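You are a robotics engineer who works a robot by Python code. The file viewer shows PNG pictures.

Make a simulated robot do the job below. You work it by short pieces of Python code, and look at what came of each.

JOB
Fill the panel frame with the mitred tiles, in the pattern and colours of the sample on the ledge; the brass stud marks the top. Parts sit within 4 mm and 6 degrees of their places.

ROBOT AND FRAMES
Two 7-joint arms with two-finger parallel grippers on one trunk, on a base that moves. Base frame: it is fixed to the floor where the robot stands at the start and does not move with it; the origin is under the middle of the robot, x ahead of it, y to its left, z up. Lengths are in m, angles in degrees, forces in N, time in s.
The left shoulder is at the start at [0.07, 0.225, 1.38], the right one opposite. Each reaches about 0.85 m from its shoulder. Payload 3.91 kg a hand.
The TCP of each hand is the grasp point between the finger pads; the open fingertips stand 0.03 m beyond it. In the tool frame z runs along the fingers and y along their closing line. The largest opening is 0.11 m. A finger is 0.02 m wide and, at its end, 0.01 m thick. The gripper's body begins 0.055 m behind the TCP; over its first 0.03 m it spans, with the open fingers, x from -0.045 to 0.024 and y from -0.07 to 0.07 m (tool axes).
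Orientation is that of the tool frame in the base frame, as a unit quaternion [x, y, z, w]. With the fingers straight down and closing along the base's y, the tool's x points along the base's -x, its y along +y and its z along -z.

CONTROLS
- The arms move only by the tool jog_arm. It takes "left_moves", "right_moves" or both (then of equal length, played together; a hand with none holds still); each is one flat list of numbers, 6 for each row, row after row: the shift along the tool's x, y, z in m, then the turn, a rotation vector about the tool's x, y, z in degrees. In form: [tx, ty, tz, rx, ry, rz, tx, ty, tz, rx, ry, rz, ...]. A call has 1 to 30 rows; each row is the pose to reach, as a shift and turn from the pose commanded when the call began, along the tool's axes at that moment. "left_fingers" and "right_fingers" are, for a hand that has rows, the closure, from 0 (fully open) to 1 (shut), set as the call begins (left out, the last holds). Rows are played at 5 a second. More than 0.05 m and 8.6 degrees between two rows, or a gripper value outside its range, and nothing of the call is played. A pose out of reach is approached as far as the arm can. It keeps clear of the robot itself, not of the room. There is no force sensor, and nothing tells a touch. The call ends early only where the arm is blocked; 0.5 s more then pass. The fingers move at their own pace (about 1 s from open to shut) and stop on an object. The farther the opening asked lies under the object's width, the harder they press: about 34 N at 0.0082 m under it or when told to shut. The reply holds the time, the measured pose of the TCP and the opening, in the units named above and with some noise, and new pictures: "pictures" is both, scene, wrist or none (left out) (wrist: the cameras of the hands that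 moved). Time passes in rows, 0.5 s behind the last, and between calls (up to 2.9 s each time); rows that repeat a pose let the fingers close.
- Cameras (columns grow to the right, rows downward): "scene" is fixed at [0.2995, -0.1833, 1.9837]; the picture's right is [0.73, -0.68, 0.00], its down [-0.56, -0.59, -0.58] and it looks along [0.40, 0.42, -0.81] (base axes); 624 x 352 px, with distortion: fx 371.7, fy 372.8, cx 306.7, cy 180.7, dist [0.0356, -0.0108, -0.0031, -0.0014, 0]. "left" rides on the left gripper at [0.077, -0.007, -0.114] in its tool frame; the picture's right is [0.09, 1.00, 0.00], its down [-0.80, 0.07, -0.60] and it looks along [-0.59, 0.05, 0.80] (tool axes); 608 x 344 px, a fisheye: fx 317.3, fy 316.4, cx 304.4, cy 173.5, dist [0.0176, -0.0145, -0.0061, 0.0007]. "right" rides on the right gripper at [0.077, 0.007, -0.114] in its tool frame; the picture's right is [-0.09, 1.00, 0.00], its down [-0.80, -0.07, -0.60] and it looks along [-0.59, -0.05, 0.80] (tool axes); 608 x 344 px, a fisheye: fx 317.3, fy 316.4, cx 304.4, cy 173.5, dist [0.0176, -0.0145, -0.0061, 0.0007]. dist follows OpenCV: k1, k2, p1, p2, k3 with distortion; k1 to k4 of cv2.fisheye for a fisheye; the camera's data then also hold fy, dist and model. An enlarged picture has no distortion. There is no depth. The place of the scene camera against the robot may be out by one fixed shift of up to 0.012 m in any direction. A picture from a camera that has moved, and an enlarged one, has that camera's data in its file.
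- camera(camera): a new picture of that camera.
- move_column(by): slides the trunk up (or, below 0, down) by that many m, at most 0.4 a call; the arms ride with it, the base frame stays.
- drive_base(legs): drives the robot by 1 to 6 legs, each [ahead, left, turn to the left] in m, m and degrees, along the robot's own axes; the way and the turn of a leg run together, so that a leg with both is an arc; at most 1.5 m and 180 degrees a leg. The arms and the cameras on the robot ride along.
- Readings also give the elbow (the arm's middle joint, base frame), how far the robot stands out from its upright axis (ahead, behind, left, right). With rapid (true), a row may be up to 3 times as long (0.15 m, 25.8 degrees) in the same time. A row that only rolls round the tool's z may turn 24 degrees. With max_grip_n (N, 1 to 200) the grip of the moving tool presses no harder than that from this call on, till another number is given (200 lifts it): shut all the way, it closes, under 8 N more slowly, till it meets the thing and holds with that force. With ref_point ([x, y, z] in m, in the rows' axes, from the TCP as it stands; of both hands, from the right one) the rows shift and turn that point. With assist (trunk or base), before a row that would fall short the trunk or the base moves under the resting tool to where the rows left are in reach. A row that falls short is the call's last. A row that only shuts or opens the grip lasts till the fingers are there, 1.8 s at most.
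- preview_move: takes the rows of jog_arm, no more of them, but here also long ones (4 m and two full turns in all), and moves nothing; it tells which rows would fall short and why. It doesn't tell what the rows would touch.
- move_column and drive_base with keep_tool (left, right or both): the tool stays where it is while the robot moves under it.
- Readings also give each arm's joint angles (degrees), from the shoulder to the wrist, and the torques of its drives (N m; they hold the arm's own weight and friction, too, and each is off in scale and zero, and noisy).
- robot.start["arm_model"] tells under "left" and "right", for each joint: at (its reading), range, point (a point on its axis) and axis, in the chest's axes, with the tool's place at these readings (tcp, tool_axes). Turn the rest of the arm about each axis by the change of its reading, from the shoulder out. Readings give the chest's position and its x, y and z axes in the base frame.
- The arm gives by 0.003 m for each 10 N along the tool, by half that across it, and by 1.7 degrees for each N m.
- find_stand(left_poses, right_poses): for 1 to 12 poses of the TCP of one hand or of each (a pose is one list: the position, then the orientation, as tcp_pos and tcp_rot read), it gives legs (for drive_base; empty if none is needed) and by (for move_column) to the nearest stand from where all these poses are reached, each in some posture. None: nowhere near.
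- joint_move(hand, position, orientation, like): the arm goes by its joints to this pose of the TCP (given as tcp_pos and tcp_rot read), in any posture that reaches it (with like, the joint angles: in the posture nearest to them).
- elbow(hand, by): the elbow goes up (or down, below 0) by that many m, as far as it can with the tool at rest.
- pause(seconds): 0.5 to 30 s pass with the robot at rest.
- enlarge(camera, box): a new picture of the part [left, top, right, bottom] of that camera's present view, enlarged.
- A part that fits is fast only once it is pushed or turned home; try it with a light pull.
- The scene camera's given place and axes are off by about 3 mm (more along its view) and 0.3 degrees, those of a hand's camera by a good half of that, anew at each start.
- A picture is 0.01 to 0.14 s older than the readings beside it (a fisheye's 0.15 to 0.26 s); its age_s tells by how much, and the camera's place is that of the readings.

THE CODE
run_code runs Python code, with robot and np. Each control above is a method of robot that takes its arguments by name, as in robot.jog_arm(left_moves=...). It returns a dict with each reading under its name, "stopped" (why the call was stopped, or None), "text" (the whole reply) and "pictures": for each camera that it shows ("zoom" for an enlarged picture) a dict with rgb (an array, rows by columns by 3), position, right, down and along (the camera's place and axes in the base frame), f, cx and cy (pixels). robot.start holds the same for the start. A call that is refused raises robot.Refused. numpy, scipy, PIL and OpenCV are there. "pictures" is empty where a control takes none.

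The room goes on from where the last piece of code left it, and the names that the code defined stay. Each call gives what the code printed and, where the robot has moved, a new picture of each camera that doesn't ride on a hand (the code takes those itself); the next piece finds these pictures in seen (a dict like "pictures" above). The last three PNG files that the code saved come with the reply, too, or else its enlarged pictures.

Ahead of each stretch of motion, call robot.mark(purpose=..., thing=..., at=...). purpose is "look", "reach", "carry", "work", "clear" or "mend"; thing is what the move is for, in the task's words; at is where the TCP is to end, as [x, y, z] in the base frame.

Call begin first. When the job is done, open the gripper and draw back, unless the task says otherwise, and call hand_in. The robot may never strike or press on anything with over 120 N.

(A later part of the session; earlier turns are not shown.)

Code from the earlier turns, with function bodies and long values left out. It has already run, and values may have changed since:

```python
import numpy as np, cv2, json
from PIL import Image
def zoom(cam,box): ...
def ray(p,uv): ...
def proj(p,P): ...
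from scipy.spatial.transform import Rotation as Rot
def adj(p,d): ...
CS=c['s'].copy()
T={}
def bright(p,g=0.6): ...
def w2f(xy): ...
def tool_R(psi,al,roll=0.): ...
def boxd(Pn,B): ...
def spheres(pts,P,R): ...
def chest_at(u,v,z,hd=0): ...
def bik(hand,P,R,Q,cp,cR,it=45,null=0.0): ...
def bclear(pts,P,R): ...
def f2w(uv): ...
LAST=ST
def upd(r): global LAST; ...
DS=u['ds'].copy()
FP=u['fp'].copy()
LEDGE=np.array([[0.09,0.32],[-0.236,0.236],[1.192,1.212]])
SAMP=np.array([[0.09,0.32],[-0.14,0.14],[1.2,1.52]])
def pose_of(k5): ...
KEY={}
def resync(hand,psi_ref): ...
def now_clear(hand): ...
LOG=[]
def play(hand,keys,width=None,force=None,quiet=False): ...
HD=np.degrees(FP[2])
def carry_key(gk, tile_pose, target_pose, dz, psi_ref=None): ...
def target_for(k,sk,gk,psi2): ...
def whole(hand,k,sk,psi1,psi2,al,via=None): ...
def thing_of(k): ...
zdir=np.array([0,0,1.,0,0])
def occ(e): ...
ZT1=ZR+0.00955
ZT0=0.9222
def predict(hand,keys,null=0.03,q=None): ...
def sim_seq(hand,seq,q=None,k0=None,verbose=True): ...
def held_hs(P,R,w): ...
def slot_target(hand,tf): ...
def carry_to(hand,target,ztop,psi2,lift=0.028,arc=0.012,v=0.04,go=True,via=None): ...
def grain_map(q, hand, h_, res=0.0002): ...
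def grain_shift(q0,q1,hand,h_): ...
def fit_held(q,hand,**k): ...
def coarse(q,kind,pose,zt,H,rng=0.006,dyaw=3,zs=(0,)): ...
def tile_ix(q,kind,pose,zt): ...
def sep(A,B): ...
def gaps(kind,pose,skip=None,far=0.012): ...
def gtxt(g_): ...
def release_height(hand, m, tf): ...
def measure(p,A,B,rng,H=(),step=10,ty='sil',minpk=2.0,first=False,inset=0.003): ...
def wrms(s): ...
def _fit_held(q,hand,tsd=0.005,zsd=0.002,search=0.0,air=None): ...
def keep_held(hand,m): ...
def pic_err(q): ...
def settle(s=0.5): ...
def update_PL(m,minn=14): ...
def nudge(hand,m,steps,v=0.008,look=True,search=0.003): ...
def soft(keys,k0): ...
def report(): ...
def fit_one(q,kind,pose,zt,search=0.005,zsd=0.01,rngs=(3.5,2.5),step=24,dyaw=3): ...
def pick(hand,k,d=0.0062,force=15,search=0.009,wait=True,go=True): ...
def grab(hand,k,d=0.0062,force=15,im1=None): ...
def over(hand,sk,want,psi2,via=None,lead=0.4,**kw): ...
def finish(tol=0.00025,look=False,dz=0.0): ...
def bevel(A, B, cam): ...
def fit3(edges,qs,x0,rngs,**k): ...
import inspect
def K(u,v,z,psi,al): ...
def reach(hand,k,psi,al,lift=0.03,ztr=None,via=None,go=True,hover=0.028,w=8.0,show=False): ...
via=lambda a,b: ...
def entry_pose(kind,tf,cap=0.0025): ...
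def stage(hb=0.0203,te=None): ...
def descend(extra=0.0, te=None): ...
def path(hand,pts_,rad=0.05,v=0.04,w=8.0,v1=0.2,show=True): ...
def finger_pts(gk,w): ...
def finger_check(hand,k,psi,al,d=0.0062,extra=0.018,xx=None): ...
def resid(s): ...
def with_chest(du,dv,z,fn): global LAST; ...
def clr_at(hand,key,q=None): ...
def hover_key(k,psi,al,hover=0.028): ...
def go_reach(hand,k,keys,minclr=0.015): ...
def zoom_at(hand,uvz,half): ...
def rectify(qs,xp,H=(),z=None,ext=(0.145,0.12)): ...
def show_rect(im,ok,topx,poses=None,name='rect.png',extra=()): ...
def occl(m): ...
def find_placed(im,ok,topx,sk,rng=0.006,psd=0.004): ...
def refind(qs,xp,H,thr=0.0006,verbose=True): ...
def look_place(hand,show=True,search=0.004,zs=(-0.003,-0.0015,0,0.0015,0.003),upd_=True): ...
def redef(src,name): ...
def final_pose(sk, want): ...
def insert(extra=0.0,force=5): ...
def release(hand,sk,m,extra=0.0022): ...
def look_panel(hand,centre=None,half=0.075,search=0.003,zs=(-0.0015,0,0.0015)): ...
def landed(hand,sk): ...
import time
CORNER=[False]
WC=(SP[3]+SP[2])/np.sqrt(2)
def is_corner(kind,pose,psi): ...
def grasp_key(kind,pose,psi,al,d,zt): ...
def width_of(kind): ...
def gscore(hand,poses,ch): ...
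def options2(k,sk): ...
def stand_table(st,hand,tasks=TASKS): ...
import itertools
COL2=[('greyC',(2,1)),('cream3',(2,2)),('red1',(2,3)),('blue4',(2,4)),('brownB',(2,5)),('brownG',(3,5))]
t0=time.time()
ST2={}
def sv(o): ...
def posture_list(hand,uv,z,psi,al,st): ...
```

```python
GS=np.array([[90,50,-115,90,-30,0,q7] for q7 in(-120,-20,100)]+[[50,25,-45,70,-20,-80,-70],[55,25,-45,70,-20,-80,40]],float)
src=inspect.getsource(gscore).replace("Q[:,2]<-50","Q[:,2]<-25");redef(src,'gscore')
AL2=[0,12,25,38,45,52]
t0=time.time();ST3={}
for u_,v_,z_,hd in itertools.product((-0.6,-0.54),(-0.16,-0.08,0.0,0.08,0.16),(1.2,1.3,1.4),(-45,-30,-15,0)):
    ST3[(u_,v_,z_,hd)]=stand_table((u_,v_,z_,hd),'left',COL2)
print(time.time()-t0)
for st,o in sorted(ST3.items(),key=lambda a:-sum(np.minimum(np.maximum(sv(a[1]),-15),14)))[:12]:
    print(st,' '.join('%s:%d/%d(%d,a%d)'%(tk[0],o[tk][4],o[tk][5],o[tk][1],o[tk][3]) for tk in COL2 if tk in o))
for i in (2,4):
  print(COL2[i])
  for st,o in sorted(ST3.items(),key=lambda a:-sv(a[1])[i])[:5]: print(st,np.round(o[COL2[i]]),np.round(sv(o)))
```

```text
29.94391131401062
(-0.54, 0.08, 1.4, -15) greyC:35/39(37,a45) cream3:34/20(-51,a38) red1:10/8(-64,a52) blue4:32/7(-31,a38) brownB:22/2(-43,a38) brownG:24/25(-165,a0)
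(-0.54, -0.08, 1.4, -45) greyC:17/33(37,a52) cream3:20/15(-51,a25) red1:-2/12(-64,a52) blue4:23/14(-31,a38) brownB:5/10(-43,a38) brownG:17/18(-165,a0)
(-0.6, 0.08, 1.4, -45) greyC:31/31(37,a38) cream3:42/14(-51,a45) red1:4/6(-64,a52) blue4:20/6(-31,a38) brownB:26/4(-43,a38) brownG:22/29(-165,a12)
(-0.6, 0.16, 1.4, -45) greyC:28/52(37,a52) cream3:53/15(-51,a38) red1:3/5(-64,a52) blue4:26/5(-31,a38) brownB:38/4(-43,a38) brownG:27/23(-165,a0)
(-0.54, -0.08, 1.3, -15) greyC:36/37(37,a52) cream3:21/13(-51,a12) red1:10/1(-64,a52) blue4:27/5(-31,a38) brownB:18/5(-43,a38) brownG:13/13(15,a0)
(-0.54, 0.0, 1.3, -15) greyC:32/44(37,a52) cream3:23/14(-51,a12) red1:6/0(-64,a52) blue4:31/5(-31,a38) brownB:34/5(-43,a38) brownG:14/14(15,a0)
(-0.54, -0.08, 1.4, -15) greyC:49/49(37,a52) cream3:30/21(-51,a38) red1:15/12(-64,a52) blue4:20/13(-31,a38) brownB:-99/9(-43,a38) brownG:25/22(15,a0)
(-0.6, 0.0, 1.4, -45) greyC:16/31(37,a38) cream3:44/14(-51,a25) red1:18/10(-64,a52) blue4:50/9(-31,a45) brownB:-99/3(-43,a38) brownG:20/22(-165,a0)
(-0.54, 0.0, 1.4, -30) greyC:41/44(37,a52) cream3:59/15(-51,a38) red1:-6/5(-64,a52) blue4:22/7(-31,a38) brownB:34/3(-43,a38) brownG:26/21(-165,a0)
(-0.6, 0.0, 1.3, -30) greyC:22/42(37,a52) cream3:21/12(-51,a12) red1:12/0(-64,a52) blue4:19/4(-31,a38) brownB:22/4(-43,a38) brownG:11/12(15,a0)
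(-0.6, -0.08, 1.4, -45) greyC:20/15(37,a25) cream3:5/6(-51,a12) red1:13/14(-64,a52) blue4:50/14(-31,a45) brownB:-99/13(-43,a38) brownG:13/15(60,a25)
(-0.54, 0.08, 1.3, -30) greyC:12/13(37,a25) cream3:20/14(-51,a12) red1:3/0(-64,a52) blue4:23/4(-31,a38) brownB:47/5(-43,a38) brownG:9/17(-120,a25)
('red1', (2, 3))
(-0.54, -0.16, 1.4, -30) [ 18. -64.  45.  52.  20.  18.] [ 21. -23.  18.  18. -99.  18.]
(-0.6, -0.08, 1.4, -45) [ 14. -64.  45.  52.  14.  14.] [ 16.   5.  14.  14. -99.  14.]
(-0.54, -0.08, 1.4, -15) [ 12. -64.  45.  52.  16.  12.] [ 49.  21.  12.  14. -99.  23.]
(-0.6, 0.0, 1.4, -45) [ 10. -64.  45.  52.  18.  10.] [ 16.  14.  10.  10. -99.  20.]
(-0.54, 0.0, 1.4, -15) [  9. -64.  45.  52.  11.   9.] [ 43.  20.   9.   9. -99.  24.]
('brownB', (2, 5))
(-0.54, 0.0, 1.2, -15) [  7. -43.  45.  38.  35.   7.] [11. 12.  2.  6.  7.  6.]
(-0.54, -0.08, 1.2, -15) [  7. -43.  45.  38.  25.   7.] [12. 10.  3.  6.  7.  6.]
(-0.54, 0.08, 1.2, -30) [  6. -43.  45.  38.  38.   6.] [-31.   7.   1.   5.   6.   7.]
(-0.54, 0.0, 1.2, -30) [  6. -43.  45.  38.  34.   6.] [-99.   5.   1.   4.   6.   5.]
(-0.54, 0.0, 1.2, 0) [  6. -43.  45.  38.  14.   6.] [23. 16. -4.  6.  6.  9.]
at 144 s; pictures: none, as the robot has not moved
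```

```python
def at_stand(st,fn):
    global LAST
    old=LAST;L=dict(old);u_,v_,z_,hd=st;R=Rot.from_euler('z',HD+hd,degrees=True).as_matrix()
    L['chest position']=np.r_[f2w([u_,v_])+R[:2,0]*0.005,z_].tolist();L['chest axes']=R.T.tolist();LAST=L
    try: return fn()
    finally: LAST=old
print(w2f(LAST['chest position']),np.degrees(np.arctan2(LAST['chest axes'][0][1],LAST['chest axes'][0][0]))-HD)
def sim2(hand,seq,q=None,k0=None,up=0.034,verbose=True):
    q=np.array(LAST[hand+'_joint angles']) if q is None else q;k0=KEY[hand] if k0 is None else k0;W=[]
    for k,sk,p1,p2,al in seq:
        gk=grasp_key(T[k]['kind'],T[k]['pose'],p1+HD,al,0.0065,ZT0);tp=target_for(k,sk,gk,p2+HD);pk=carry_key(gk,T[k]['pose'],tp,0.012,p2+HD);u_=up*zdir
        k1=k0.copy();k1[4]=max(al,k0[4]) if al>44 else al;mid=(k0+gk+u_)/2;mid[4]=k1[4]
        a=predict(hand,np.vstack([np.linspace(k0,mid,9)[1:],np.linspace(mid,gk+u_,9)[1:],gk]),q=q);b=predict(hand,np.vstack([np.linspace(gk+u_,pk+0.022*zdir,16),pk]),q=a[-1,5:])
        q=b[-1,5:];k0=pk+0.022*zdir;wa,wb=a[:,:5].min(0),b[:,:5].min(0);W.append((wa,wb,a[-1],b[-1]))
        if verbose: print('%-7s'%k,sk,'%d>%d a%d'%(p1,p2,al),'| ok %d mg %.0f clr %.3f'%tuple(wa[:3]),a[-1,5:].round(),'| ok %d mg %.0f clr %.3f low %.3f'%(*wb[:3],wb[4]),b[-1,5:].round())
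    CORNER[0]=False;return W,q,k0
q0=np.array([88,60,-118,95,-25,0,-100.]);k00=K(0.0,0.2,0.97,-30,35)
for st in [(-0.54,-0.08,1.43,-15),(-0.54,-0.12,1.43,-25),(-0.54,-0.03,1.43,-20)]:
    print(st)
    for s_ in [('brownG',(3,5),-165,-45,0),('brownG',(3,5),15,135,0),('greyC',(2,1),37,0,40),('cream3',(2,2),-51,45,35),('red1',(2,3),-64,45,52),('blue4',(2,4),-31,45,45),('brownB',(2,5),-43,45,38),('brownA',(1,1),21,-45,45),('blue3',(1,2),-107,-45,38),('cream4',(1,3),-43,-45,35),('red3',(1,4),-134,-45,25),('greyE',(1,5),-31,-45,35)]:
        at_stand(st,lambda:sim2('left',[s_],q=q0,k0=k00))
```

```text
[-0.549  -0.2296] -0.11088255865672991
(-0.54, -0.08, 1.43, -15)
brownG  (3, 5) -165>-45 a0 | ok 0 mg 0 clr -0.004 [ 118.   54. -147.   69.  -31.   49. -172.] | ok 0 mg 0 clr -0.014 low 0.078 [  77.   36. -115.   97.  -59.  -14.  -60.]
brownG  (3, 5) 15>135 a0 | ok 1 mg 23 clr 0.038 [  70.   61. -114.   48.  -51.   19.  -65.] | ok 1 mg 12 clr 0.053 low 0.078 [ 63.  40. -96.  97. -69. -23. 113.]
greyC   (2, 1) 37>0 a40 | ok 1 mg 23 clr 0.056 [  62.   63. -107.   85.  -31.  -46.  -25.] | ok 1 mg 39 clr 0.040 low 0.058 [  66.   45. -108.   84.  -22.  -42.  -53.]
cream3  (2, 2) -51>45 a35 | ok 0 mg 3 clr 0.057 [  48.   46. -109.    5.    0.   62. -106.] | ok 0 mg 0 clr 0.037 low 0.006 [170. 147. 146.  97. -24. -95. -66.]
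red1    (2, 3) -64>45 a52 | ok 0 mg 0 clr 0.001 [  54.   21. -104.    2.    0.   57. -109.] | ok 0 mg 0 clr 0.001 low -0.074 [  3. -23.  -2.  76.  68. -10. 172.]
blue4   (2, 4) -31>45 a45 | ok 1 mg 23 clr 0.035 [  60.   55. -112.   53.    4.   15.  -88.] | ok 1 mg 13 clr 0.041 low 0.052 [ 23.  33. -59.  94. -37. -99. -31.]
brownB  (2, 5) -43>45 a38 | ok 0 mg 0 clr 0.025 [  55.   34. -115.    2.    1.   52.  -89.] | ok 0 mg 0 clr 0.010 low 0.018 [ 170.  147.  142.  106.  -60. -104.  -22.]
brownA  (1, 1) 21>-45 a45 | ok 1 mg 23 clr 0.059 [  55.   47. -109.   26.   -7.   -0.  -53.] | ok 1 mg 33 clr 0.041 low 0.052 [  65.   60. -114.   77.    1.    5. -100.]
blue3   (1, 2) -107>-45 a38 | ok 1 mg 22 clr 0.042 [  73.   25. -118.   67.  -24.   25. -131.] | ok 1 mg 30 clr 0.042 low 0.060 [  62.   66. -107.   90.   -9.   -4. -103.]
cream4  (1, 3) -43>-45 a35 | ok 1 mg 23 clr 0.057 [  67.   71. -116.   84.   -7.    6. -104.] | ok 1 mg 32 clr 0.057 low 0.063 [  63.   70. -110.   99.  -10.  -10. -103.]
red3    (1, 4) -134>-45 a25 | ok 1 mg 23 clr 0.088 [  77.   10. -121.   70.  -41.   20. -144.] | ok 1 mg 28 clr 0.094 low 0.071 [  66.   71. -111.  107.  -23.  -17.  -98.]
greyE   (1, 5) -31>-45 a35 | ok 1 mg 23 clr 0.039 [  66.   20. -106.   66.  -26.  -26.  -71.] | ok 1 mg 25 clr 0.039 low 0.063 [  61.   77. -120.  115.    2.  -20. -110.]
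(-0.54, -0.12, 1.43, -25)
brownG  (3, 5) -165>-45 a0 | ok 0 mg 0 clr 0.022 [ 170.   33. -147.  144.  -52.   38. -172.] | ok 0 mg 0 clr 0.005 low 0.078 [  80.   57. -122.  108.  -53.  -17.  -63.]
brownG  (3, 5) 15>135 a0 | ok 1 mg 19 clr 0.038 [  64.   75. -117.   47.  -43.   27.  -64.] | ok 1 mg 21 clr 0.052 low 0.078 [  65.   61. -103.  108.  -60.  -22.  113.]
greyC   (2, 1) 37>0 a40 | ok 1 mg 15 clr 0.056 [  69.   79. -124.   88.  -21.  -40.  -24.] | ok 1 mg 26 clr 0.040 low 0.058 [  67.   64. -115.   93.  -13.  -40.  -53.]
cream3  (2, 2) -51>45 a35 | ok 0 mg 0 clr 0.057 [  33.   56.  -91.    2.    0.   68. -111.] | ok 0 mg 0 clr -0.048 low 0.026 [170. 144. 147. 102. -68. -87. -31.]
red1    (2, 3) -64>45 a52 | ok 0 mg 13 clr 0.010 [  49.   42.  -94.   15.   -0.   56. -113.] | ok 1 mg 17 clr -0.007 low 0.043 [ 27.  49. -79.  96.  26. -96. -70.]
blue4   (2, 4) -31>45 a45 | ok 1 mg 15 clr 0.035 [  56.   68. -120.   53.   18.   18.  -78.] | ok 1 mg 2 clr 0.041 low 0.052 [   5.   37.  -33.   99.  -74. -100.   -2.]
brownB  (2, 5) -43>45 a38 | ok 0 mg 0 clr 0.025 [  46.   47. -102.    2.    1.   55.  -95.] | ok 0 mg 0 clr 0.019 low 0.060 [  -9.   34.  -21.  108.  -81. -100.   -1.]
brownA  (1, 1) 21>-45 a45 | ok 1 mg 13 clr 0.059 [  46.   57. -119.   22.    4.    6.  -34.] | ok 1 mg 23 clr 0.041 low 0.052 [  62.   75. -119.   81.   10.    9.  -98.]
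blue3   (1, 2) -107>-45 a38 | ok 1 mg 17 clr 0.037 [  72.   47. -118.   81.  -21.   22. -134.] | ok 1 mg 30 clr 0.037 low 0.060 [  59.   82. -112.   93.   -0.    1. -103.]
cream4  (1, 3) -43>-45 a35 | ok 1 mg 17 clr 0.057 [  66.   86. -124.   85.    2.   12. -102.] | ok 1 mg 26 clr 0.057 low 0.063 [  60.   87. -116.  102.   -1.   -4. -105.]
red3    (1, 4) -134>-45 a25 | ok 1 mg 18 clr 0.083 [  76.   33. -117.   86.  -41.   12. -147.] | ok 1 mg 27 clr 0.084 low 0.071 [  62.   89. -115.  110.  -14.  -12. -103.]
greyE   (1, 5) -31>-45 a35 | ok 1 mg 17 clr 0.039 [  69.   41. -112.   82.  -20.  -28.  -67.] | ok 1 mg 23 clr 0.039 low 0.063 [  55.   93. -124.  116.   12.  -12. -113.]
(-0.54, -0.03, 1.43, -20)
brownG  (3, 5) -165>-45 a0 | ok 0 mg 0 clr -0.009 [ 112.   60. -147.   71.  -32.   39. -172.] | ok 0 mg 0 clr 0.010 low 0.078 [  77.   34. -114.   96.  -60.  -14.  -55.]
brownG  (3, 5) 15>135 a0 | ok 1 mg 23 clr 0.038 [  71.   70. -114.   62.  -50.   13.  -57.] | ok 1 mg 12 clr 0.052 low 0.078 [ 64.  38. -97.  96. -68. -22. 120.]
greyC   (2, 1) 37>0 a40 | ok 1 mg 22 clr 0.056 [  61.   64. -107.   88.  -36.  -50.  -17.] | ok 1 mg 39 clr 0.040 low 0.058 [  66.   44. -108.   84.  -25.  -45.  -46.]
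cream3  (2, 2) -51>45 a35 | ok 1 mg 22 clr 0.057 [  55.   65. -113.   39.    0.   45. -106.] | ok 0 mg 0 clr 0.037 low 0.063 [ 57.  25. -84.  66. -80. -57.  18.]
red1    (2, 3) -64>45 a52 | ok 0 mg 0 clr -0.002 [  53.   22. -101.    2.    0.   54. -109.] | ok 0 mg 0 clr -0.014 low 0.017 [ 166.  147.  147.   91.  -84. -114.   43.]
blue4   (2, 4) -31>45 a45 | ok 1 mg 22 clr 0.035 [  61.   60. -114.   62.    5.    7.  -86.] | ok 1 mg 9 clr 0.041 low 0.052 [  20.   28.  -55.   92.  -38. -103.  -29.]
brownB  (2, 5) -43>45 a38 | ok 0 mg 14 clr 0.025 [  60.   47. -116.   25.   -1.   39.  -90.] | ok 0 mg 0 clr 0.031 low 0.060 [   5.   21.  -36.   98.  -68. -108.  -13.]
brownA  (1, 1) 21>-45 a45 | ok 1 mg 22 clr 0.059 [  58.   58. -111.   45.   -8.  -11.  -49.] | ok 1 mg 33 clr 0.041 low 0.052 [  64.   62. -114.   82.    3.   -1.  -98.]
blue3   (1, 2) -107>-45 a38 | ok 1 mg 22 clr 0.039 [  72.   25. -117.   67.  -23.   23. -127.] | ok 1 mg 31 clr 0.039 low 0.060 [  61.   67. -107.   94.   -8.  -10. -100.]
cream4  (1, 3) -43>-45 a35 | ok 1 mg 22 clr 0.057 [  66.   74. -117.   90.   -5.   -1. -101.] | ok 1 mg 32 clr 0.057 low 0.063 [  61.   70. -110.  103.   -8.  -16. -100.]
red3    (1, 4) -134>-45 a25 | ok 1 mg 22 clr 0.088 [  76.    9. -120.   66.  -40.   20. -141.] | ok 1 mg 29 clr 0.093 low 0.071 [  65.   70. -111.  109.  -22.  -22.  -93.]
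greyE   (1, 5) -31>-45 a35 | ok 1 mg 23 clr 0.039 [  66.   19. -105.   64.  -27.  -28.  -67.] | ok 1 mg 23 clr 0.039 low 0.063 [  60.   75. -122.  118.    6.  -27. -107.]
at 144 s; pictures: none, as the robot has not moved
```

```python
for z_ in (1.38,1.43):
  for s_ in [('brownG',(3,5),15,135,10),('brownG',(3,5),15,135,20),('brownG',(3,5),15,135,28),('brownG',(3,5),60,180,20),('brownG',(3,5),60,180,28)]:
    print(z_,end=' ');with_chest(0,0,z_,lambda:sim2('left',[s_],k0=KEY['left']+0.04*zdir))
qr=np.array([95,60,-115,100,-40,-15,-70.]);k0r=K(-0.02,-0.05,0.97,10,40)
for st in [(-0.56,0.17,1.25,15),(-0.56,0.2,1.25,10),(-0.56,0.28,1.27,20),(-0.53,0.3,1.33,18),(-0.54,0.33,1.33,20)]:
    print(st)
    for s_ in [('greyC',(2,1),37,0,40),('red1',(2,3),-64,45,52),('blue4',(2,4),-31,45,48),('cream3',(2,2),-51,45,45),('brownB',(2,5),-43,45,48),('brownG',(3,5),60,180,0),('brownG',(3,5),-120,0,0)]:
        at_stand(st,lambda:sim2('right',[s_],q=qr,k0=k0r))
```

```text
1.38 brownG  (3, 5) 15>135 a10 | ok 0 mg 0 clr 0.046 [  67.   35. -147.    6.  -18.   55.  -45.] | ok 0 mg 0 clr -0.005 low 0.078 [ 75. -10. 147.  31. -84. 115. -19.]
1.38 brownG  (3, 5) 15>135 a20 | ok 1 mg 25 clr 0.057 [  73.   51. -114.   33.  -38.   20.  -77.] | ok 0 mg 0 clr 0.070 low 0.074 [  84.   22. -116.   76.  -81.    5.  100.]
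1.38 brownG  (3, 5) 15>135 a28 | ok 1 mg 24 clr 0.073 [  73.   60. -112.   47.  -27.   11.  -74.] | ok 0 mg 0 clr 0.064 low 0.069 [  87.   11. -127.   67.  -82.   17.   99.]
1.38 brownG  (3, 5) 60>180 a20 | ok 1 mg 10 clr 0.055 [  71.   35. -114.   12.  -50.   14.  -38.] | ok 0 mg 0 clr 0.019 low 0.074 [  82.   30. -111.   74.  -79.   14.  133.]
1.38 brownG  (3, 5) 60>180 a28 | ok 1 mg 25 clr 0.069 [  72.   48. -107.   38.  -46.   -8.  -33.] | ok 0 mg 0 clr 0.000 low 0.069 [  85.   21. -122.   62.  -79.   30.  128.]
1.43 brownG  (3, 5) 15>135 a10 | ok 0 mg 0 clr 0.046 [  53.   30. -147.    2.   -1.   59.  -27.] | ok 0 mg 0 clr 0.056 low 0.078 [ 99. -23. 147.  91.  30.  18. 166.]
1.43 brownG  (3, 5) 15>135 a20 | ok 1 mg 10 clr 0.057 [  62.   39. -119.   12.  -28.   32.  -70.] | ok 0 mg 0 clr 0.062 low 0.074 [  74.   21. -110.   67.  -81.   -3.   94.]
1.43 brownG  (3, 5) 15>135 a28 | ok 1 mg 23 clr 0.073 [  64.   52. -111.   35.  -21.   15.  -72.] | ok 0 mg 0 clr 0.055 low 0.069 [  78.    9. -123.   56.  -82.   11.   94.]
1.43 brownG  (3, 5) 60>180 a20 | ok 0 mg 0 clr 0.055 [  63.   29. -147.    6.  -22.   38.    4.] | ok 0 mg 0 clr -0.048 low 0.062 [  54.    4. -147.    2.   84.  115.  -64.]
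1.43 brownG  (3, 5) 60>180 a28 | ok 1 mg 17 clr 0.069 [  64.   37. -105.   19.  -41.   -2.  -37.] | ok 0 mg 0 clr -0.010 low 0.069 [  75.   17. -117.   50.  -80.   25.  122.]
(-0.56, 0.17, 1.25, 15)
greyC   (2, 1) 37>0 a40 | ok 1 mg 13 clr 0.056 [  89.   34. -108.   93.  -38.  -24.  -61.] | ok 1 mg 31 clr 0.040 low 0.058 [  90.   59. -106.  101.  -49.  -35.  -42.]
red1    (2, 3) -64>45 a52 | ok 0 mg 0 clr -0.027 [ 71.  -4. -56.   7.  -0. -80. -78.] | ok 1 mg 20 clr 0.030 low 0.043 [  -9.   91.  -21.  120.  -11.   -5. -103.]
blue4   (2, 4) -31>45 a48 | ok 1 mg 7 clr 0.021 [  83.   -4. -107.   31.  -70.  -37.   -8.] | ok 1 mg 9 clr 0.021 low 0.048 [  99.   98. -127.  129.  -20.  -10. -105.]
cream3  (2, 2) -51>45 a45 | ok 0 mg 0 clr 0.058 [  97.  -23. -147.    8.   -3.   85.   95.] | ok 0 mg 0 clr 0.053 low 0.052 [ 116.   77. -142.  110.  -18.   -2.  -92.]
brownB  (2, 5) -43>45 a48 | ok 0 mg 0 clr 0.006 [ 73. -19. -58.   2.   0. -71. -87.] | ok 0 mg 0 clr 0.015 low 0.048 [ 110.  111. -139.  138.  -24.  -15. -113.]
brownG  (3, 5) 60>180 a0 | ok 0 mg 0 clr 0.023 [  95.  -23. -147.   25.  -42.   63.  -56.] | ok 0 mg 0 clr 0.058 low 0.078 [ 137.   58. -147.  123.  -60.   10. -172.]
brownG  (3, 5) -120>0 a0 | ok 0 mg 0 clr 0.021 [  95.  -23. -147.   25.  -42.   63.  124.] | ok 0 mg 0 clr 0.053 low 0.078 [ 131.   62. -145.  122.  -66.    6.  -22.]
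(-0.56, 0.2, 1.25, 10)
greyC   (2, 1) 37>0 a40 | ok 1 mg 17 clr 0.056 [  89.   31. -108.   91.  -37.  -21.  -65.] | ok 1 mg 33 clr 0.040 low 0.058 [  90.   56. -105.   98.  -47.  -33.  -46.]
red1    (2, 3) -64>45 a52 | ok 0 mg 0 clr -0.031 [ 74. -11. -57.   2.   0. -74. -80.] | ok 0 mg 5 clr 0.029 low 0.043 [  12.   83.  -36.  115.  -21.   -2. -108.]
blue4   (2, 4) -31>45 a48 | ok 1 mg 10 clr 0.018 [  82.   -6. -103.   30.  -66.  -40.  -14.] | ok 1 mg 12 clr 0.017 low 0.048 [  98.   92. -124.  125.  -20.   -6. -105.]
cream3  (2, 2) -51>45 a45 | ok 0 mg 0 clr 0.058 [ 70. -23. -57.   4.  -0. -86. -75.] | ok 0 mg 0 clr 0.053 low 0.052 [  72.   76.  -90.  104.  -30.   -1. -101.]
brownB  (2, 5) -43>45 a48 | ok 0 mg 1 clr 0.004 [ 66. -11. -61.  25.   0. -79. -89.] | ok 0 mg 10 clr 0.044 low 0.004 [ -28.   39.   26.  132.  -63.  -20. -126.]
brownG  (3, 5) 60>180 a0 | ok 0 mg 0 clr 0.023 [  95.  -23. -147.   25.  -40.   63.  -57.] | ok 0 mg 0 clr 0.058 low 0.078 [ 138.   52. -147.  120.  -54.   14. -172.]
brownG  (3, 5) -120>0 a0 | ok 0 mg 0 clr 0.021 [  95.  -23. -147.   25.  -40.   63.  123.] | ok 0 mg 0 clr 0.053 low 0.078 [ 129.   57. -145.  119.  -63.    8.  -27.]
(-0.56, 0.28, 1.27, 20)
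greyC   (2, 1) 37>0 a40 | ok 1 mg 18 clr 0.056 [  89.   61. -113.  106.  -29.  -22.  -73.] | ok 1 mg 33 clr 0.040 low 0.058 [  88.   84. -109.  105.  -36.  -29.  -61.]
red1    (2, 3) -64>45 a52 | ok 1 mg 0 clr -0.036 [ 76.   8. -97.   2. -65. -43. -13.] | ok 1 mg 5 clr -0.032 low 0.043 [  95.  111. -124.  112.  -17.   12. -116.]
blue4   (2, 4) -31>45 a48 | ok 1 mg 10 clr 0.013 [  85.   27. -107.   65.  -70.  -44.   -1.] | ok 1 mg 9 clr 0.015 low 0.048 [  88.  118. -118.  121.  -21.    9. -118.]
cream3  (2, 2) -51>45 a45 | ok 0 mg 0 clr 0.058 [  96.  -23. -147.   29.  -61.   57.   47.] | ok 0 mg 0 clr 0.053 low 0.052 [ 114.  102. -134.  103.  -31.    9. -114.]
brownB  (2, 5) -43>45 a48 | ok 0 mg 0 clr 0.002 [ 72.  -6. -54.   2.   0. -64. -89.] | ok 0 mg 0 clr 0.008 low -0.281 [ 103.  -23. -147.  141.   84.  115.  -91.]
brownG  (3, 5) 60>180 a0 | ok 1 mg 5 clr 0.023 [  96.   10. -119.   59.  -69.   19.  -79.] | ok 0 mg 0 clr 0.058 low 0.078 [ 115.   98. -123.  117.  -84.   -6. -172.]
brownG  (3, 5) -120>0 a0 | ok 1 mg 2 clr 0.021 [  92.   12. -110.   57.  -75.   13.   96.] | ok 0 mg 0 clr 0.053 low 0.078 [ 109.   98. -117.  118.  -84.   -6.  -51.]
(-0.53, 0.3, 1.33, 18)
greyC   (2, 1) 37>0 a40 | ok 1 mg 20 clr 0.056 [  81.   59. -116.  105.  -18.  -25.  -80.] | ok 1 mg 33 clr 0.040 low 0.058 [  78.   83. -111.  104.  -22.  -30.  -66.]
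red1    (2, 3) -64>45 a52 | ok 1 mg 7 clr -0.042 [ 71.  14. -97.  16. -65. -46.  -5.] | ok 1 mg 8 clr -0.041 low 0.043 [  84.  103. -130.  107.    1.   15. -117.]
blue4   (2, 4) -31>45 a48 | ok 1 mg 14 clr 0.002 [  74.   29. -101.   67.  -63.  -53.   -6.] | ok 1 mg 14 clr 0.001 low 0.048 [  77.  110. -125.  115.   -4.   11. -121.]
cream3  (2, 2) -51>45 a45 | ok 0 mg 0 clr 0.058 [  82.  -23. -147.   22.  -65.   49.   50.] | ok 0 mg 0 clr 0.053 low 0.052 [ 100.   97. -136.  100.  -14.   12. -113.]
brownB  (2, 5) -43>45 a48 | ok 0 mg 4 clr -0.009 [ 64.  -5. -58.   7.  -1. -63. -84.] | ok 1 mg 17 clr 0.025 low 0.048 [   7.  109.  -83.  122.   29.    8. -113.]
brownG  (3, 5) 60>180 a0 | ok 1 mg 12 clr 0.023 [  90.   12. -117.   64.  -66.   11.  -77.] | ok 0 mg 0 clr 0.058 low 0.078 [ 100.   99. -121.  117.  -71.  -11. -172.]
brownG  (3, 5) -120>0 a0 | ok 1 mg 9 clr 0.021 [  85.   14. -107.   62.  -72.    4.   97.] | ok 1 mg 6 clr 0.052 low 0.078 [ 104.   99. -125.  116.  -72.  -11.  -56.]
(-0.54, 0.33, 1.33, 20)
greyC   (2, 1) 37>0 a40 | ok 1 mg 23 clr 0.056 [  83.   66. -119.  106.  -16.  -21.  -83.] | ok 1 mg 31 clr 0.040 low 0.058 [  79.   88. -112.  101.  -20.  -25.  -69.]
red1    (2, 3) -64>45 a52 | ok 1 mg 11 clr -0.043 [  72.   20. -103.   19.  -65.  -41.   -3.] | ok 1 mg 10 clr -0.040 low 0.043 [  81.  106. -128.  102.    1.   20. -116.]
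blue4   (2, 4) -31>45 a48 | ok 1 mg 18 clr 0.005 [  77.   36. -106.   70.  -60.  -50.   -6.] | ok 1 mg 18 clr 0.005 low 0.048 [  76.  113. -124.  111.   -3.   17. -121.]
cream3  (2, 2) -51>45 a45 | ok 0 mg 0 clr 0.058 [  71.  -20. -129.    4.  -80.  -15.   16.] | ok 0 mg 0 clr 0.053 low 0.052 [  99.  100. -134.   96.  -16.   17. -116.]
brownB  (2, 5) -43>45 a48 | ok 1 mg 2 clr -0.006 [ 68.   1. -72.   7. -30. -57. -54.] | ok 1 mg 12 clr 0.005 low 0.048 [  66.  118. -124.  118.    4.   16. -124.]
brownG  (3, 5) 60>180 a0 | ok 1 mg 11 clr 0.023 [  90.   21. -115.   69.  -66.    9.  -79.] | ok 0 mg 0 clr 0.058 low 0.078 [  76.  102. -100.  114.  -67.   -7. -172.]
brownG  (3, 5) -120>0 a0 | ok 1 mg 9 clr 0.021 [  85.   22. -107.   68.  -71.    3.   97.] | ok 1 mg 6 clr 0.051 low 0.078 [ 101.  105. -120.  112.  -73.  -10.  -63.]
at 144 s; pictures: none, as the robot has not moved
```

```python
GS2=np.array([[90,50,-115,90,-30,0,-100],[70,40,-100,50,-10,30,-100],[50,25,-45,70,-20,-80,-70],[20,33,-59,94,-37,-99,-31],[25,50,-80,96,25,-96,-70],[0,40,-30,100,-70,-100,0],[60,25,-90,66,-75,-50,15],[10,45,-65,100,0,-100,-60]],float)
def mscore(hand,poses,ch,seeds=GS2):
    Rs=np.array([tool_R(np.radians(ps),np.radians(al)) for uv,z,ps,al in poses]);Ps=np.array([np.r_[uv,z]-R@[-0.01,0,0.03] for (uv,z,ps,al),R in zip(poses,Rs)])
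    n=len(seeds);Rr=np.repeat(Rs,n,0);Pr=np.repeat(Ps,n,0);Q0=np.tile(seeds,(len(poses),1))
    Q,ok,pts,mg=bik(hand,Pr,Rr,Q0,*ch,it=50,null=0.25);cl=bclear(pts,Pr,Rr)
    sc=np.where(ok&(pts[:,3,2]>1.02),np.minimum(mg,cl*1000),-99).reshape(-1,n);i=sc.argmax(1);j=np.arange(len(poses))*n+i
    return sc.max(1),Q[j],pts[j]
def gpose(k,psi,al,z=0.935):
    gk=grasp_key(T[k]['kind'],T[k]['pose'],psi+HD,al,0.0065,ZT0);CORNER[0]=False;return (w2f(gk[:2]),z,psi,al)
PO={'r1p':gpose('red1',-64,52,0.93),'r1s':((0.0,0.025),0.94,45,52),'b4p':gpose('blue4',-31,40),'b4s':((-0.05,0.025),0.94,45,40),'bBp':gpose('brownB',-43,46,0.92),'bBs':((-0.106,0.031),0.94,45,46),'c3p':gpose('cream3',-51,20,0.92),'c3s':((0.05,0.025),0.95,45,20),'bGp':gpose('brownG',15,5,0.92),'bGs':((-0.106,-0.031),0.94,135,5)}
print(' '*28,' '.join('%4s'%k for k in PO))
for u_,hd in ((-0.549,0),(-0.51,0),(-0.549,-15)):
  for v_ in (-0.2,-0.12,-0.04,0.04):
    for z_ in (1.3,1.37,1.44):
        sc,Q,pts=mscore('left',list(PO.values()),chest_at(u_,v_,z_,hd));print('%-28s'%str((u_,v_,z_,hd)),' '.join('%4d'%s_ for s_ in sc))
```

```text
r1p  r1s  b4p  b4s  bBp  bBs  c3p  c3s  bGp  bGs
(-0.549, -0.2, 1.3, 0)        -99   16   22   14  -99   11  -99   15   21   16
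(-0.549, -0.2, 1.37, 0)       -99   23   19   23  -99   18  -99   24    5   18
(-0.549, -0.2, 1.44, 0)       -99   33  -99   33  -99   25  -99   38  -99   19
(-0.549, -0.12, 1.3, 0)       -99   10   30    8  -99    5  -99   14   19   19
(-0.549, -0.12, 1.37, 0)      -99   17   27   16  -99   10  -99   22   27   19
(-0.549, -0.12, 1.44, 0)      -99   26   11   25  -99   18  -99   34   20   19
(-0.549, -0.04, 1.3, 0)       -99    6   38    6  -99    2   16   13   18   19
(-0.549, -0.04, 1.37, 0)      -99   14   34   12  -99    5    7   21   28   19
(-0.549, -0.04, 1.44, 0)      -99   24   29   21  -99   13  -99   25   33   17
(-0.549, 0.04, 1.3, 0)        -99    5   39    2  -99  -99   30   13   18   15
(-0.549, 0.04, 1.37, 0)       -99   14   40   10  -99    3   28   14   23   14
(-0.549, 0.04, 1.44, 0)       -99   14   33   20  -99   12    6   13   34   12
(-0.51, -0.2, 1.3, 0)          11   13   24   12  -99    9  -99   15   20   16
(-0.51, -0.2, 1.37, 0)        -99   20   23   21  -99   16  -99   21   27   18
(-0.51, -0.2, 1.44, 0)        -99   27   21   29  -99   22  -99   33    9   19
(-0.51, -0.12, 1.3, 0)         20    6   35    8  -99    4   13   15   17   19
(-0.51, -0.12, 1.37, 0)       -99   13   31   13  -99    7    6   18   24   19
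(-0.51, -0.12, 1.44, 0)       -99   21   28   22  -99   15  -99   31   32   19
(-0.51, -0.04, 1.3, 0)         17    2   39    6    7  -99   30   14   17   20
(-0.51, -0.04, 1.37, 0)       -99    9   39    8  -99    1   31   17   24   19
(-0.51, -0.04, 1.44, 0)       -99   18   33   17  -99   10   16   27   30   18
(-0.51, 0.04, 1.3, 0)          16    0   39  -99   30  -99   31   11   18   17
(-0.51, 0.04, 1.37, 0)        -99    8   44    7  -99  -99   36   17   23   16
(-0.51, 0.04, 1.44, 0)        -99   17   39   16  -99    8   34   17   31   15
(-0.549, -0.2, 1.3, -15)       23   15   23   15  -99   10  -99   11   18   10
(-0.549, -0.2, 1.37, -15)     -99   21   24   23  -99   18  -99   21   28   14
(-0.549, -0.2, 1.44, -15)     -99   28   25   32  -99   24  -99   34   15   18
(-0.549, -0.12, 1.3, -15)      16    6   33    6  -99    1   15   12   15   15
(-0.549, -0.12, 1.37, -15)     11   13   29   14  -99    8   12   18   26   17
(-0.549, -0.12, 1.44, -15)    -99   21   29   23  -99   16  -99   30   36   19
(-0.549, -0.04, 1.3, -15)      13    1   39    6   20    4   29   13   15   18
(-0.549, -0.04, 1.37, -15)     15    8   38    8  -99    1   36   16   25   18
(-0.549, -0.04, 1.44, -15)    -99   16   33   17  -99   10   21   28   34   19
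(-0.549, 0.04, 1.3, -15)       13  -99   39    5   37    2   29   12   15   19
(-0.549, 0.04, 1.37, -15)      12    6   44    5   13  -99   38   16   24   18
(-0.549, 0.04, 1.44, -15)     -99   15   39   14  -99    7   38   29   32   18
at 144 s; pictures: none, as the robot has not moved
```

```python
pr_=robot.camera(camera='right')['pictures']['right'];pl_=robot.camera(camera='left')['pictures']['left']
z1=zoom('scene',[130,180,330,352])
a=cv2.resize(bright(pr_,0.55)['rgb'],None,fx=2,fy=2,interpolation=cv2.INTER_CUBIC);b=cv2.resize(bright(pl_,0.55)['rgb'],None,fx=2,fy=2,interpolation=cv2.INTER_CUBIC)
Image.fromarray(np.vstack([a,b])).save('w.png');Image.fromarray(cv2.resize(bright(z1,0.6)['rgb'],None,fx=2,fy=2,interpolation=cv2.INTER_CUBIC)).save('z.png')
```

```text
at 144 s; pictures: w.png, z.png
```

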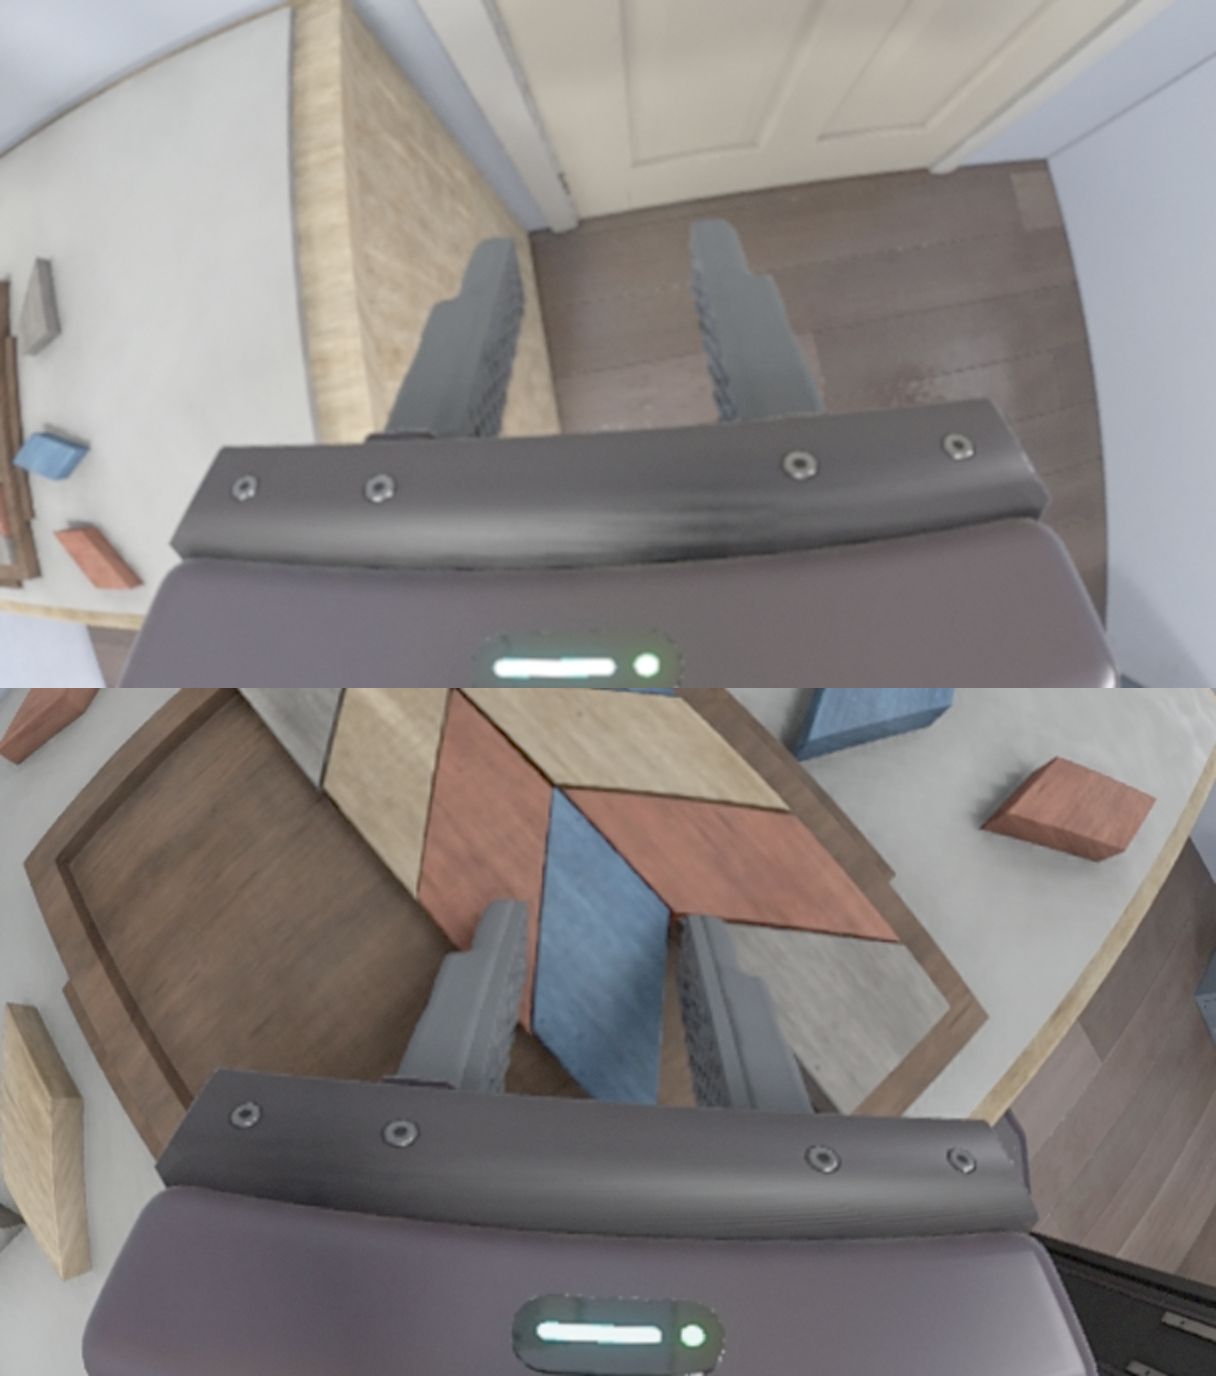

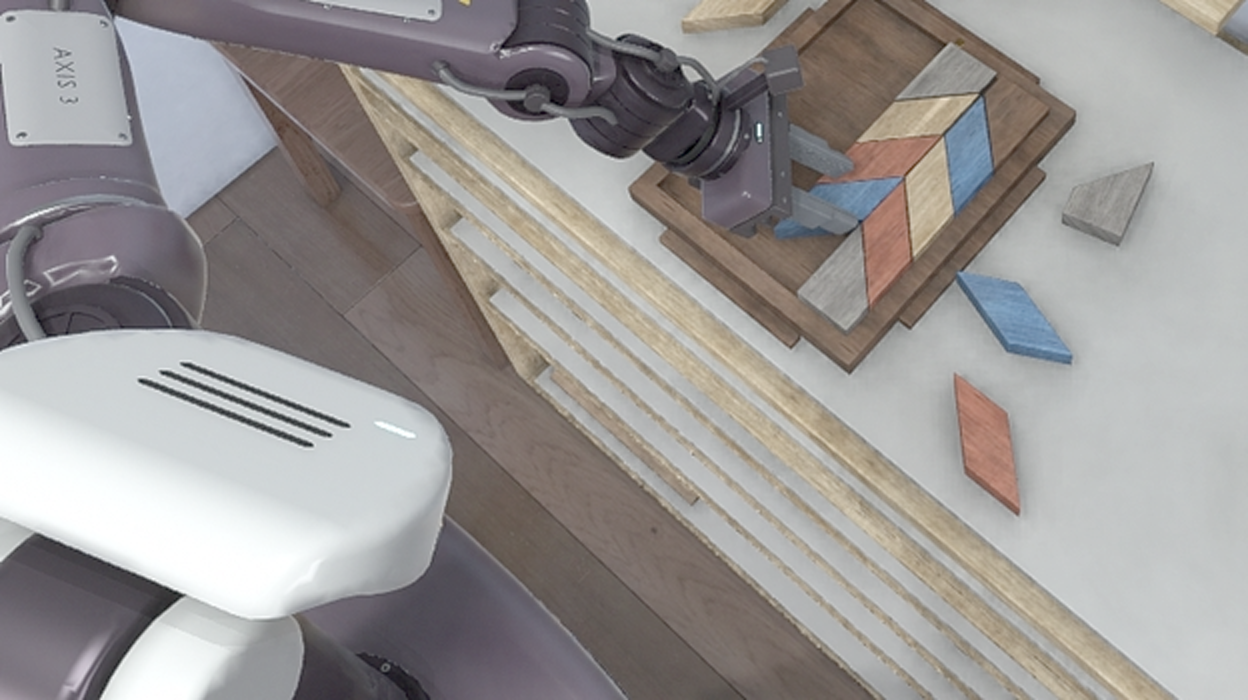

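```python
pz=adj(adj(z1,CS),DS)
def onz(p,uv,z): d=ray(p,uv);return p['position']+d*((z-p['position'][2])/d[:,2])[:,None]
c0=w2f(LAST['robot x, y, heading'][:2]);print(c0)
for z_ in (0.1,0.2,0.3,0.4):
    P_=onz(pz,np.array([[447,518],[490,548],[540,595],[585,647],[623,698]])/2,z_);uv=np.array([w2f(a) for a in P_])-c0;print(z_,uv.round(3).tolist(),np.linalg.norm(uv,axis=1).round(3))
print([np.round(w2f(a),3) for a in onz(pz,np.array([[528,384],[700,540],[870,697]])/2,0.0)],[np.round(w2f(a),3) for a in onz(pz,np.array([[345,68],[700,350],[1120,690]])/2,0.9)])
```

```text
[-0.5531 -0.2297]
0.1 [[0.179, 0.617], [0.189, 0.548], [0.191, 0.46], [0.185, 0.376], [0.175, 0.302]] [0.642 0.58  0.498 0.419 0.349]
0.2 [[0.176, 0.572], [0.186, 0.508], [0.187, 0.424], [0.182, 0.345], [0.172, 0.274]] [0.599 0.541 0.464 0.39  0.324]
0.3 [[0.173, 0.528], [0.182, 0.467], [0.184, 0.388], [0.179, 0.313], [0.17, 0.247]] [0.556 0.501 0.43  0.36  0.299]
0.4 [[0.17, 0.484], [0.179, 0.426], [0.18, 0.352], [0.175, 0.282], [0.167, 0.219]] [0.513 0.462 0.396 0.332 0.275]
[array([-0.184,  0.487]), array([-0.183,  0.16 ]), array([-0.185, -0.129])] [array([-0.207,  0.394]), array([-0.195, -0.016]), array([-0.188, -0.396])]
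at 144 s; pictures: none, as the robot has not moved
```

```python
print(robot.start['stands out'],np.array([l[2]['stands out'] for l in LOG if 'stands out' in l[2]]).min(0))
print({k:(v if k not in('pictures','arm_model','text') else '') for k,v in robot.start.items()})
print(' '*28,' '.join('%4s'%k for k in PO))
for u_,hd in ((-0.553,-12),(-0.57,-22),(-0.585,-35)):
  for v_ in (-0.1,-0.06,-0.02,0.02):
    for z_ in (1.22,1.28,1.34,1.44):
        sc,Q,pts=mscore('left',list(PO.values()),chest_at(u_,v_,z_,hd));print('%-28s'%str((u_,v_,z_,hd)),' '.join('%4d'%s_ for s_ in sc))
```

```text
[0.537, 0.265, 0.517, 0.375] [0.524 0.265 0.3   0.283]
{'stopped': None, 'text': '', 't': 0.0, 'left_tcp_pos': [0.4857, 0.3561, 1.2029], 'left_tcp_rot': [0.0, 1.0, -0.001, -0.001], 'left_grip_width': 0.1097, 'left_joint angles': [-34.2, 133.9, 26.2, 100.4, -66.3, 31.2, 130.2], 'left_joint torques': [14.88, 7.29, 6.61, -3.36, -0.02, -0.03, -0.15], 'left_elbow': [0.2043, 0.4351, 1.5477], 'right_tcp_pos': [0.3723, -0.0535, 1.1169], 'right_tcp_rot': [-0.001, 1.0, -0.001, -0.001], 'right_grip_width': 0.11, 'right_joint angles': [120.6, 19.0, -120.6, 120.7, -58.8, 15.1, -171.9], 'right_joint torques': [14.48, 2.37, 4.49, -1.73, 0.02, 0.08, 0.1], 'right_elbow': [0.3269, -0.3057, 1.5217], 'trunk travel left (down, up)': [-0.875, 0.065], 'robot x, y, heading': [-0.002, 0.0027, -0.2], 'stands out': [0.537, 0.265, 0.517, 0.375], 'chest position': [0.0049, 0.0023, 1.3803], 'chest axes': [[1.0, 0.0, -0.0039], [0.0, 1.0, -0.0012], [0.0039, 0.0012, 1.0]], 'pictures': '', 'arm_model': ''}
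                              r1p  r1s  b4p  b4s  bBp  bBs  c3p  c3s  bGp  bGs
(-0.553, -0.1, 1.22, -12)      14    3   32    8  -99    7   13   11    6   15
(-0.553, -0.1, 1.28, -12)      17    4   35    7  -99    5   16   13   13   16
(-0.553, -0.1, 1.34, -12)      20   10   33    9  -99    3   14   14   21   17
(-0.553, -0.1, 1.44, -12)     -99   20   29   22  -99   15  -99   31   34   19
(-0.553, -0.06, 1.22, -12)     14    3   35    9   22    8   21   12    6   17
(-0.553, -0.06, 1.28, -12)     17    1   36    7  -99    5   27   13   13   18
(-0.553, -0.06, 1.34, -12)     20    7   37    7  -99    2   26   14   21   18
(-0.553, -0.06, 1.44, -12)    -99   19   31   19  -99   12  -99   30   33   19
(-0.553, -0.02, 1.22, -12)     15    2   35    9   31    7   20   12    6   18
(-0.553, -0.02, 1.28, -12)     17    0   36    7   21    5   27   13   13   19
(-0.553, -0.02, 1.34, -12)     18    6   40    5  -99    1   33   13   20   19
(-0.553, -0.02, 1.44, -12)    -99   17   33   17  -99   10   20   30   32   19
(-0.553, 0.02, 1.22, -12)      16    0   36    8   38    4   21   12    7   19
(-0.553, 0.02, 1.28, -12)      17  -99   38    6   30    3   27   12   13   19
(-0.553, 0.02, 1.34, -12)      17    5   43    4  -99    0   35   13   20   19
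(-0.553, 0.02, 1.44, -12)     -99   17   37   16  -99    8   29   29   31   18
(-0.57, -0.1, 1.22, -22)       12    0   32    4   12    2   14    7   31   10
(-0.57, -0.1, 1.28, -22)       15    4   33    4  -99    0   17   10   32   12
(-0.57, -0.1, 1.34, -22)       18   10   31   10  -99    4   19   13   22   15
(-0.57, -0.1, 1.44, -22)      -99   20   31   22  -99   15  -99   30   38   18
(-0.57, -0.06, 1.22, -22)      12    1   34    5   27    5   20    8   27   13
(-0.57, -0.06, 1.28, -22)      14    1   36    5   14    3   26   10   33   14
(-0.57, -0.06, 1.34, -22)      15    7   35    7  -99    2   31   13   22   16
(-0.57, -0.06, 1.44, -22)     -99   18   32   19  -99   12    5   29   37   19
(-0.57, -0.02, 1.22, -22)      13    1   36    7   36    7   23    9   30   15
(-0.57, -0.02, 1.28, -22)      13    0   38    6   28    5   25   11   32   16
(-0.57, -0.02, 1.34, -22)      13    5   38    5  -99    2   35   13   21   17
(-0.57, -0.02, 1.44, -22)     -99   16   33   17  -99    9   25   28   36   19
(-0.57, 0.02, 1.22, -22)       14    1   36    7   43    7   24   10   29   16
(-0.57, 0.02, 1.28, -22)       13    0   38    6   36    5   25   11   10   17
(-0.57, 0.02, 1.34, -22)       11    3   41    5   22    2   35   13   20   18
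(-0.57, 0.02, 1.44, -22)      -99   15   36   15  -99    8   34   28   35   19
(-0.585, -0.1, 1.22, -35)      10  -99   37  -99   15  -99   42  -99   31  -99
(-0.585, -0.1, 1.28, -35)      15    5   38    5  -99    1   22    3   32    2
(-0.585, -0.1, 1.34, -35)      18   11   33   13  -99    7   23   13   41    8
(-0.585, -0.1, 1.44, -35)     -99   21   36   24  -99   17  -99   29   47   17
(-0.585, -0.06, 1.22, -35)     11  -99   36  -99   30  -99   35    1   30    3
(-0.585, -0.06, 1.28, -35)     13    1   37    1   21  -99   39    5   31    7
(-0.585, -0.06, 1.34, -35)     13    7   33    8  -99    2   35   12   39   11
(-0.585, -0.06, 1.44, -35)    -99   18   35   20  -99   13  -99   28   49   17
(-0.585, -0.02, 1.22, -35)     12  -99   37    1   40    1   33    3   28    7
(-0.585, -0.02, 1.28, -35)     11  -99   38    2   34    0   43    7   31   10
(-0.585, -0.02, 1.34, -35)     10    4   34    5   14    0   40   11   39   13
(-0.585, -0.02, 1.44, -35)    -99   15   35   17  -99   10   29   26   46   18
(-0.585, 0.02, 1.22, -35)      13  -99   36    3   48    3   32    5   26   11
(-0.585, 0.02, 1.28, -35)      11  -99   38    3   43    2   43    8   24   13
(-0.585, 0.02, 1.34, -35)       7    2   36    3   30    2   39   11   39   15
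(-0.585, 0.02, 1.44, -35)     -99   14   35   15  -99    7   40   25   44   18
at 144 s; pictures: none, as the robot has not moved
```

```python
k0=KEY['left']
keys=path('left',[k0+0.035*zdir,K(-0.075,0.03,1.0,-12,22)],rad=[0.025],show=False)
robot.mark(purpose='clear',thing='blue tile',at=[float(c) for c in pose_of(keys[-1])[0]])
play('left',keys,width=WC+0.018)
gk=grasp_key('P',T['brownG']['pose'],15+HD,8,0.0065,ZT0)
robot.mark(purpose='reach',thing=thing_of('brownG'),at=[float(c) for c in pose_of(gk)[0]])
r=upd(robot.drive_base(legs=[[-0.021,0.2,-12]]));print(r['text'][:200],r['stopped'],w2f(r['robot x, y, heading'][:2]),r['robot x, y, heading'][2]-HD,r['chest position'])
resync('left',-24+HD);resync('right',-18+HD)
for h in ('left','right'): print(h,w2f(KEY[h][:2]),KEY[h][2:],now_clear(h))
m=look_panel('left',centre=np.r_[FP[:2],ZT1],half=0.11,search=0.012,zs=(-0.003,0,0.003));report()
```

```text
8 rows; worst [ 1.    25.13   0.113  0.326  0.078] every row is in reach end q [ 100.   68. -112.  118.  -59.  -16.  -56.]
t 145.6 left rows 8 err mm [-0.  -0.8  0.4] deg [-0.24 -0.18] w 0.0703 q [101.4, 68.5, -113.1, 119.3, -59.0, -15.5, -55.1] clear [0.113 0.325 0.146] chest z 1.328
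t: 147.7
left_tcp_pos: [0.6235, 0.4425, 1.0317]
left_tcp_rot: [0.971, -0.141, 0.189, 0.028]
left_grip_width: 0.0703
left_joint angles: [101.4, 68.4, -113.1, 119.3, -58.9, -15.5, -55.2]
left_joint torq None [-0.5549 -0.0303] -12.255924449322789 [0.1331, 0.2184, 1.3269]
left [-0.031   0.1266] [  1.0003 -16.5365  22.0382] [0.071 0.283 0.146]
right [-0.1258 -0.5805] [  1.1115 -10.4638  40.2015] [0.368 0.431 0.241]
frame [1.35 6.89 0.28] dz -1.74 rms 0.45
  placed tiles differ by 43:(-0.2 -0.4 -0.0) 42:(-0.4 -0.4 0.3) 31:(-0.4 -0.2 -0.2) 32:(0.2 -0.7 0.0) 33:(0.1 -0.5 0.1) 34:(0.1 -0.3 0.1)
(3, 1) greyD off -0.3 2.8 mm 0.6 deg | far:0.9 32:1.6
(3, 2) cream1 off -0.4 0.7 mm 0.7 deg | 41:3.2 43:2.1 42:2.3 31:1.6 33:0.3
(3, 3) red2 off 0.1 -0.1 mm -0.1 deg | 44:1.6 43:1.3 42:1.5 32:0.3 34:0.3
(3, 4) blue2 off 1.5 -1.2 mm 0.2 deg | 45:2.2 44:0.1 43:0.5 33:0.3
(4, 1) brownH off 0.6 -0.9 mm -0.6 deg | far:-0.1 right:-0.5 42:0.6 32:3.2
(4, 2) blue1 off -0.4 -1.0 mm -0.0 deg | right:-0.5 41:0.6 43:-0.2 32:2.3 33:1.5
(4, 3) cream2 off 0.9 -0.9 mm 0.2 deg | right:-0.6 44:1.4 42:-0.2 32:2.1 33:1.3 34:0.5
(4, 4) red4 off 0.0 -0.6 mm -0.1 deg | right:-0.1 45:0.7 43:1.4 33:1.6 34:0.1
(4, 5) greyF off -0.6 -0.8 mm 0.3 deg | near:0.1 right:-0.4 44:0.7 34:2.2
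at 148 s; pictures: scene, after.png
```

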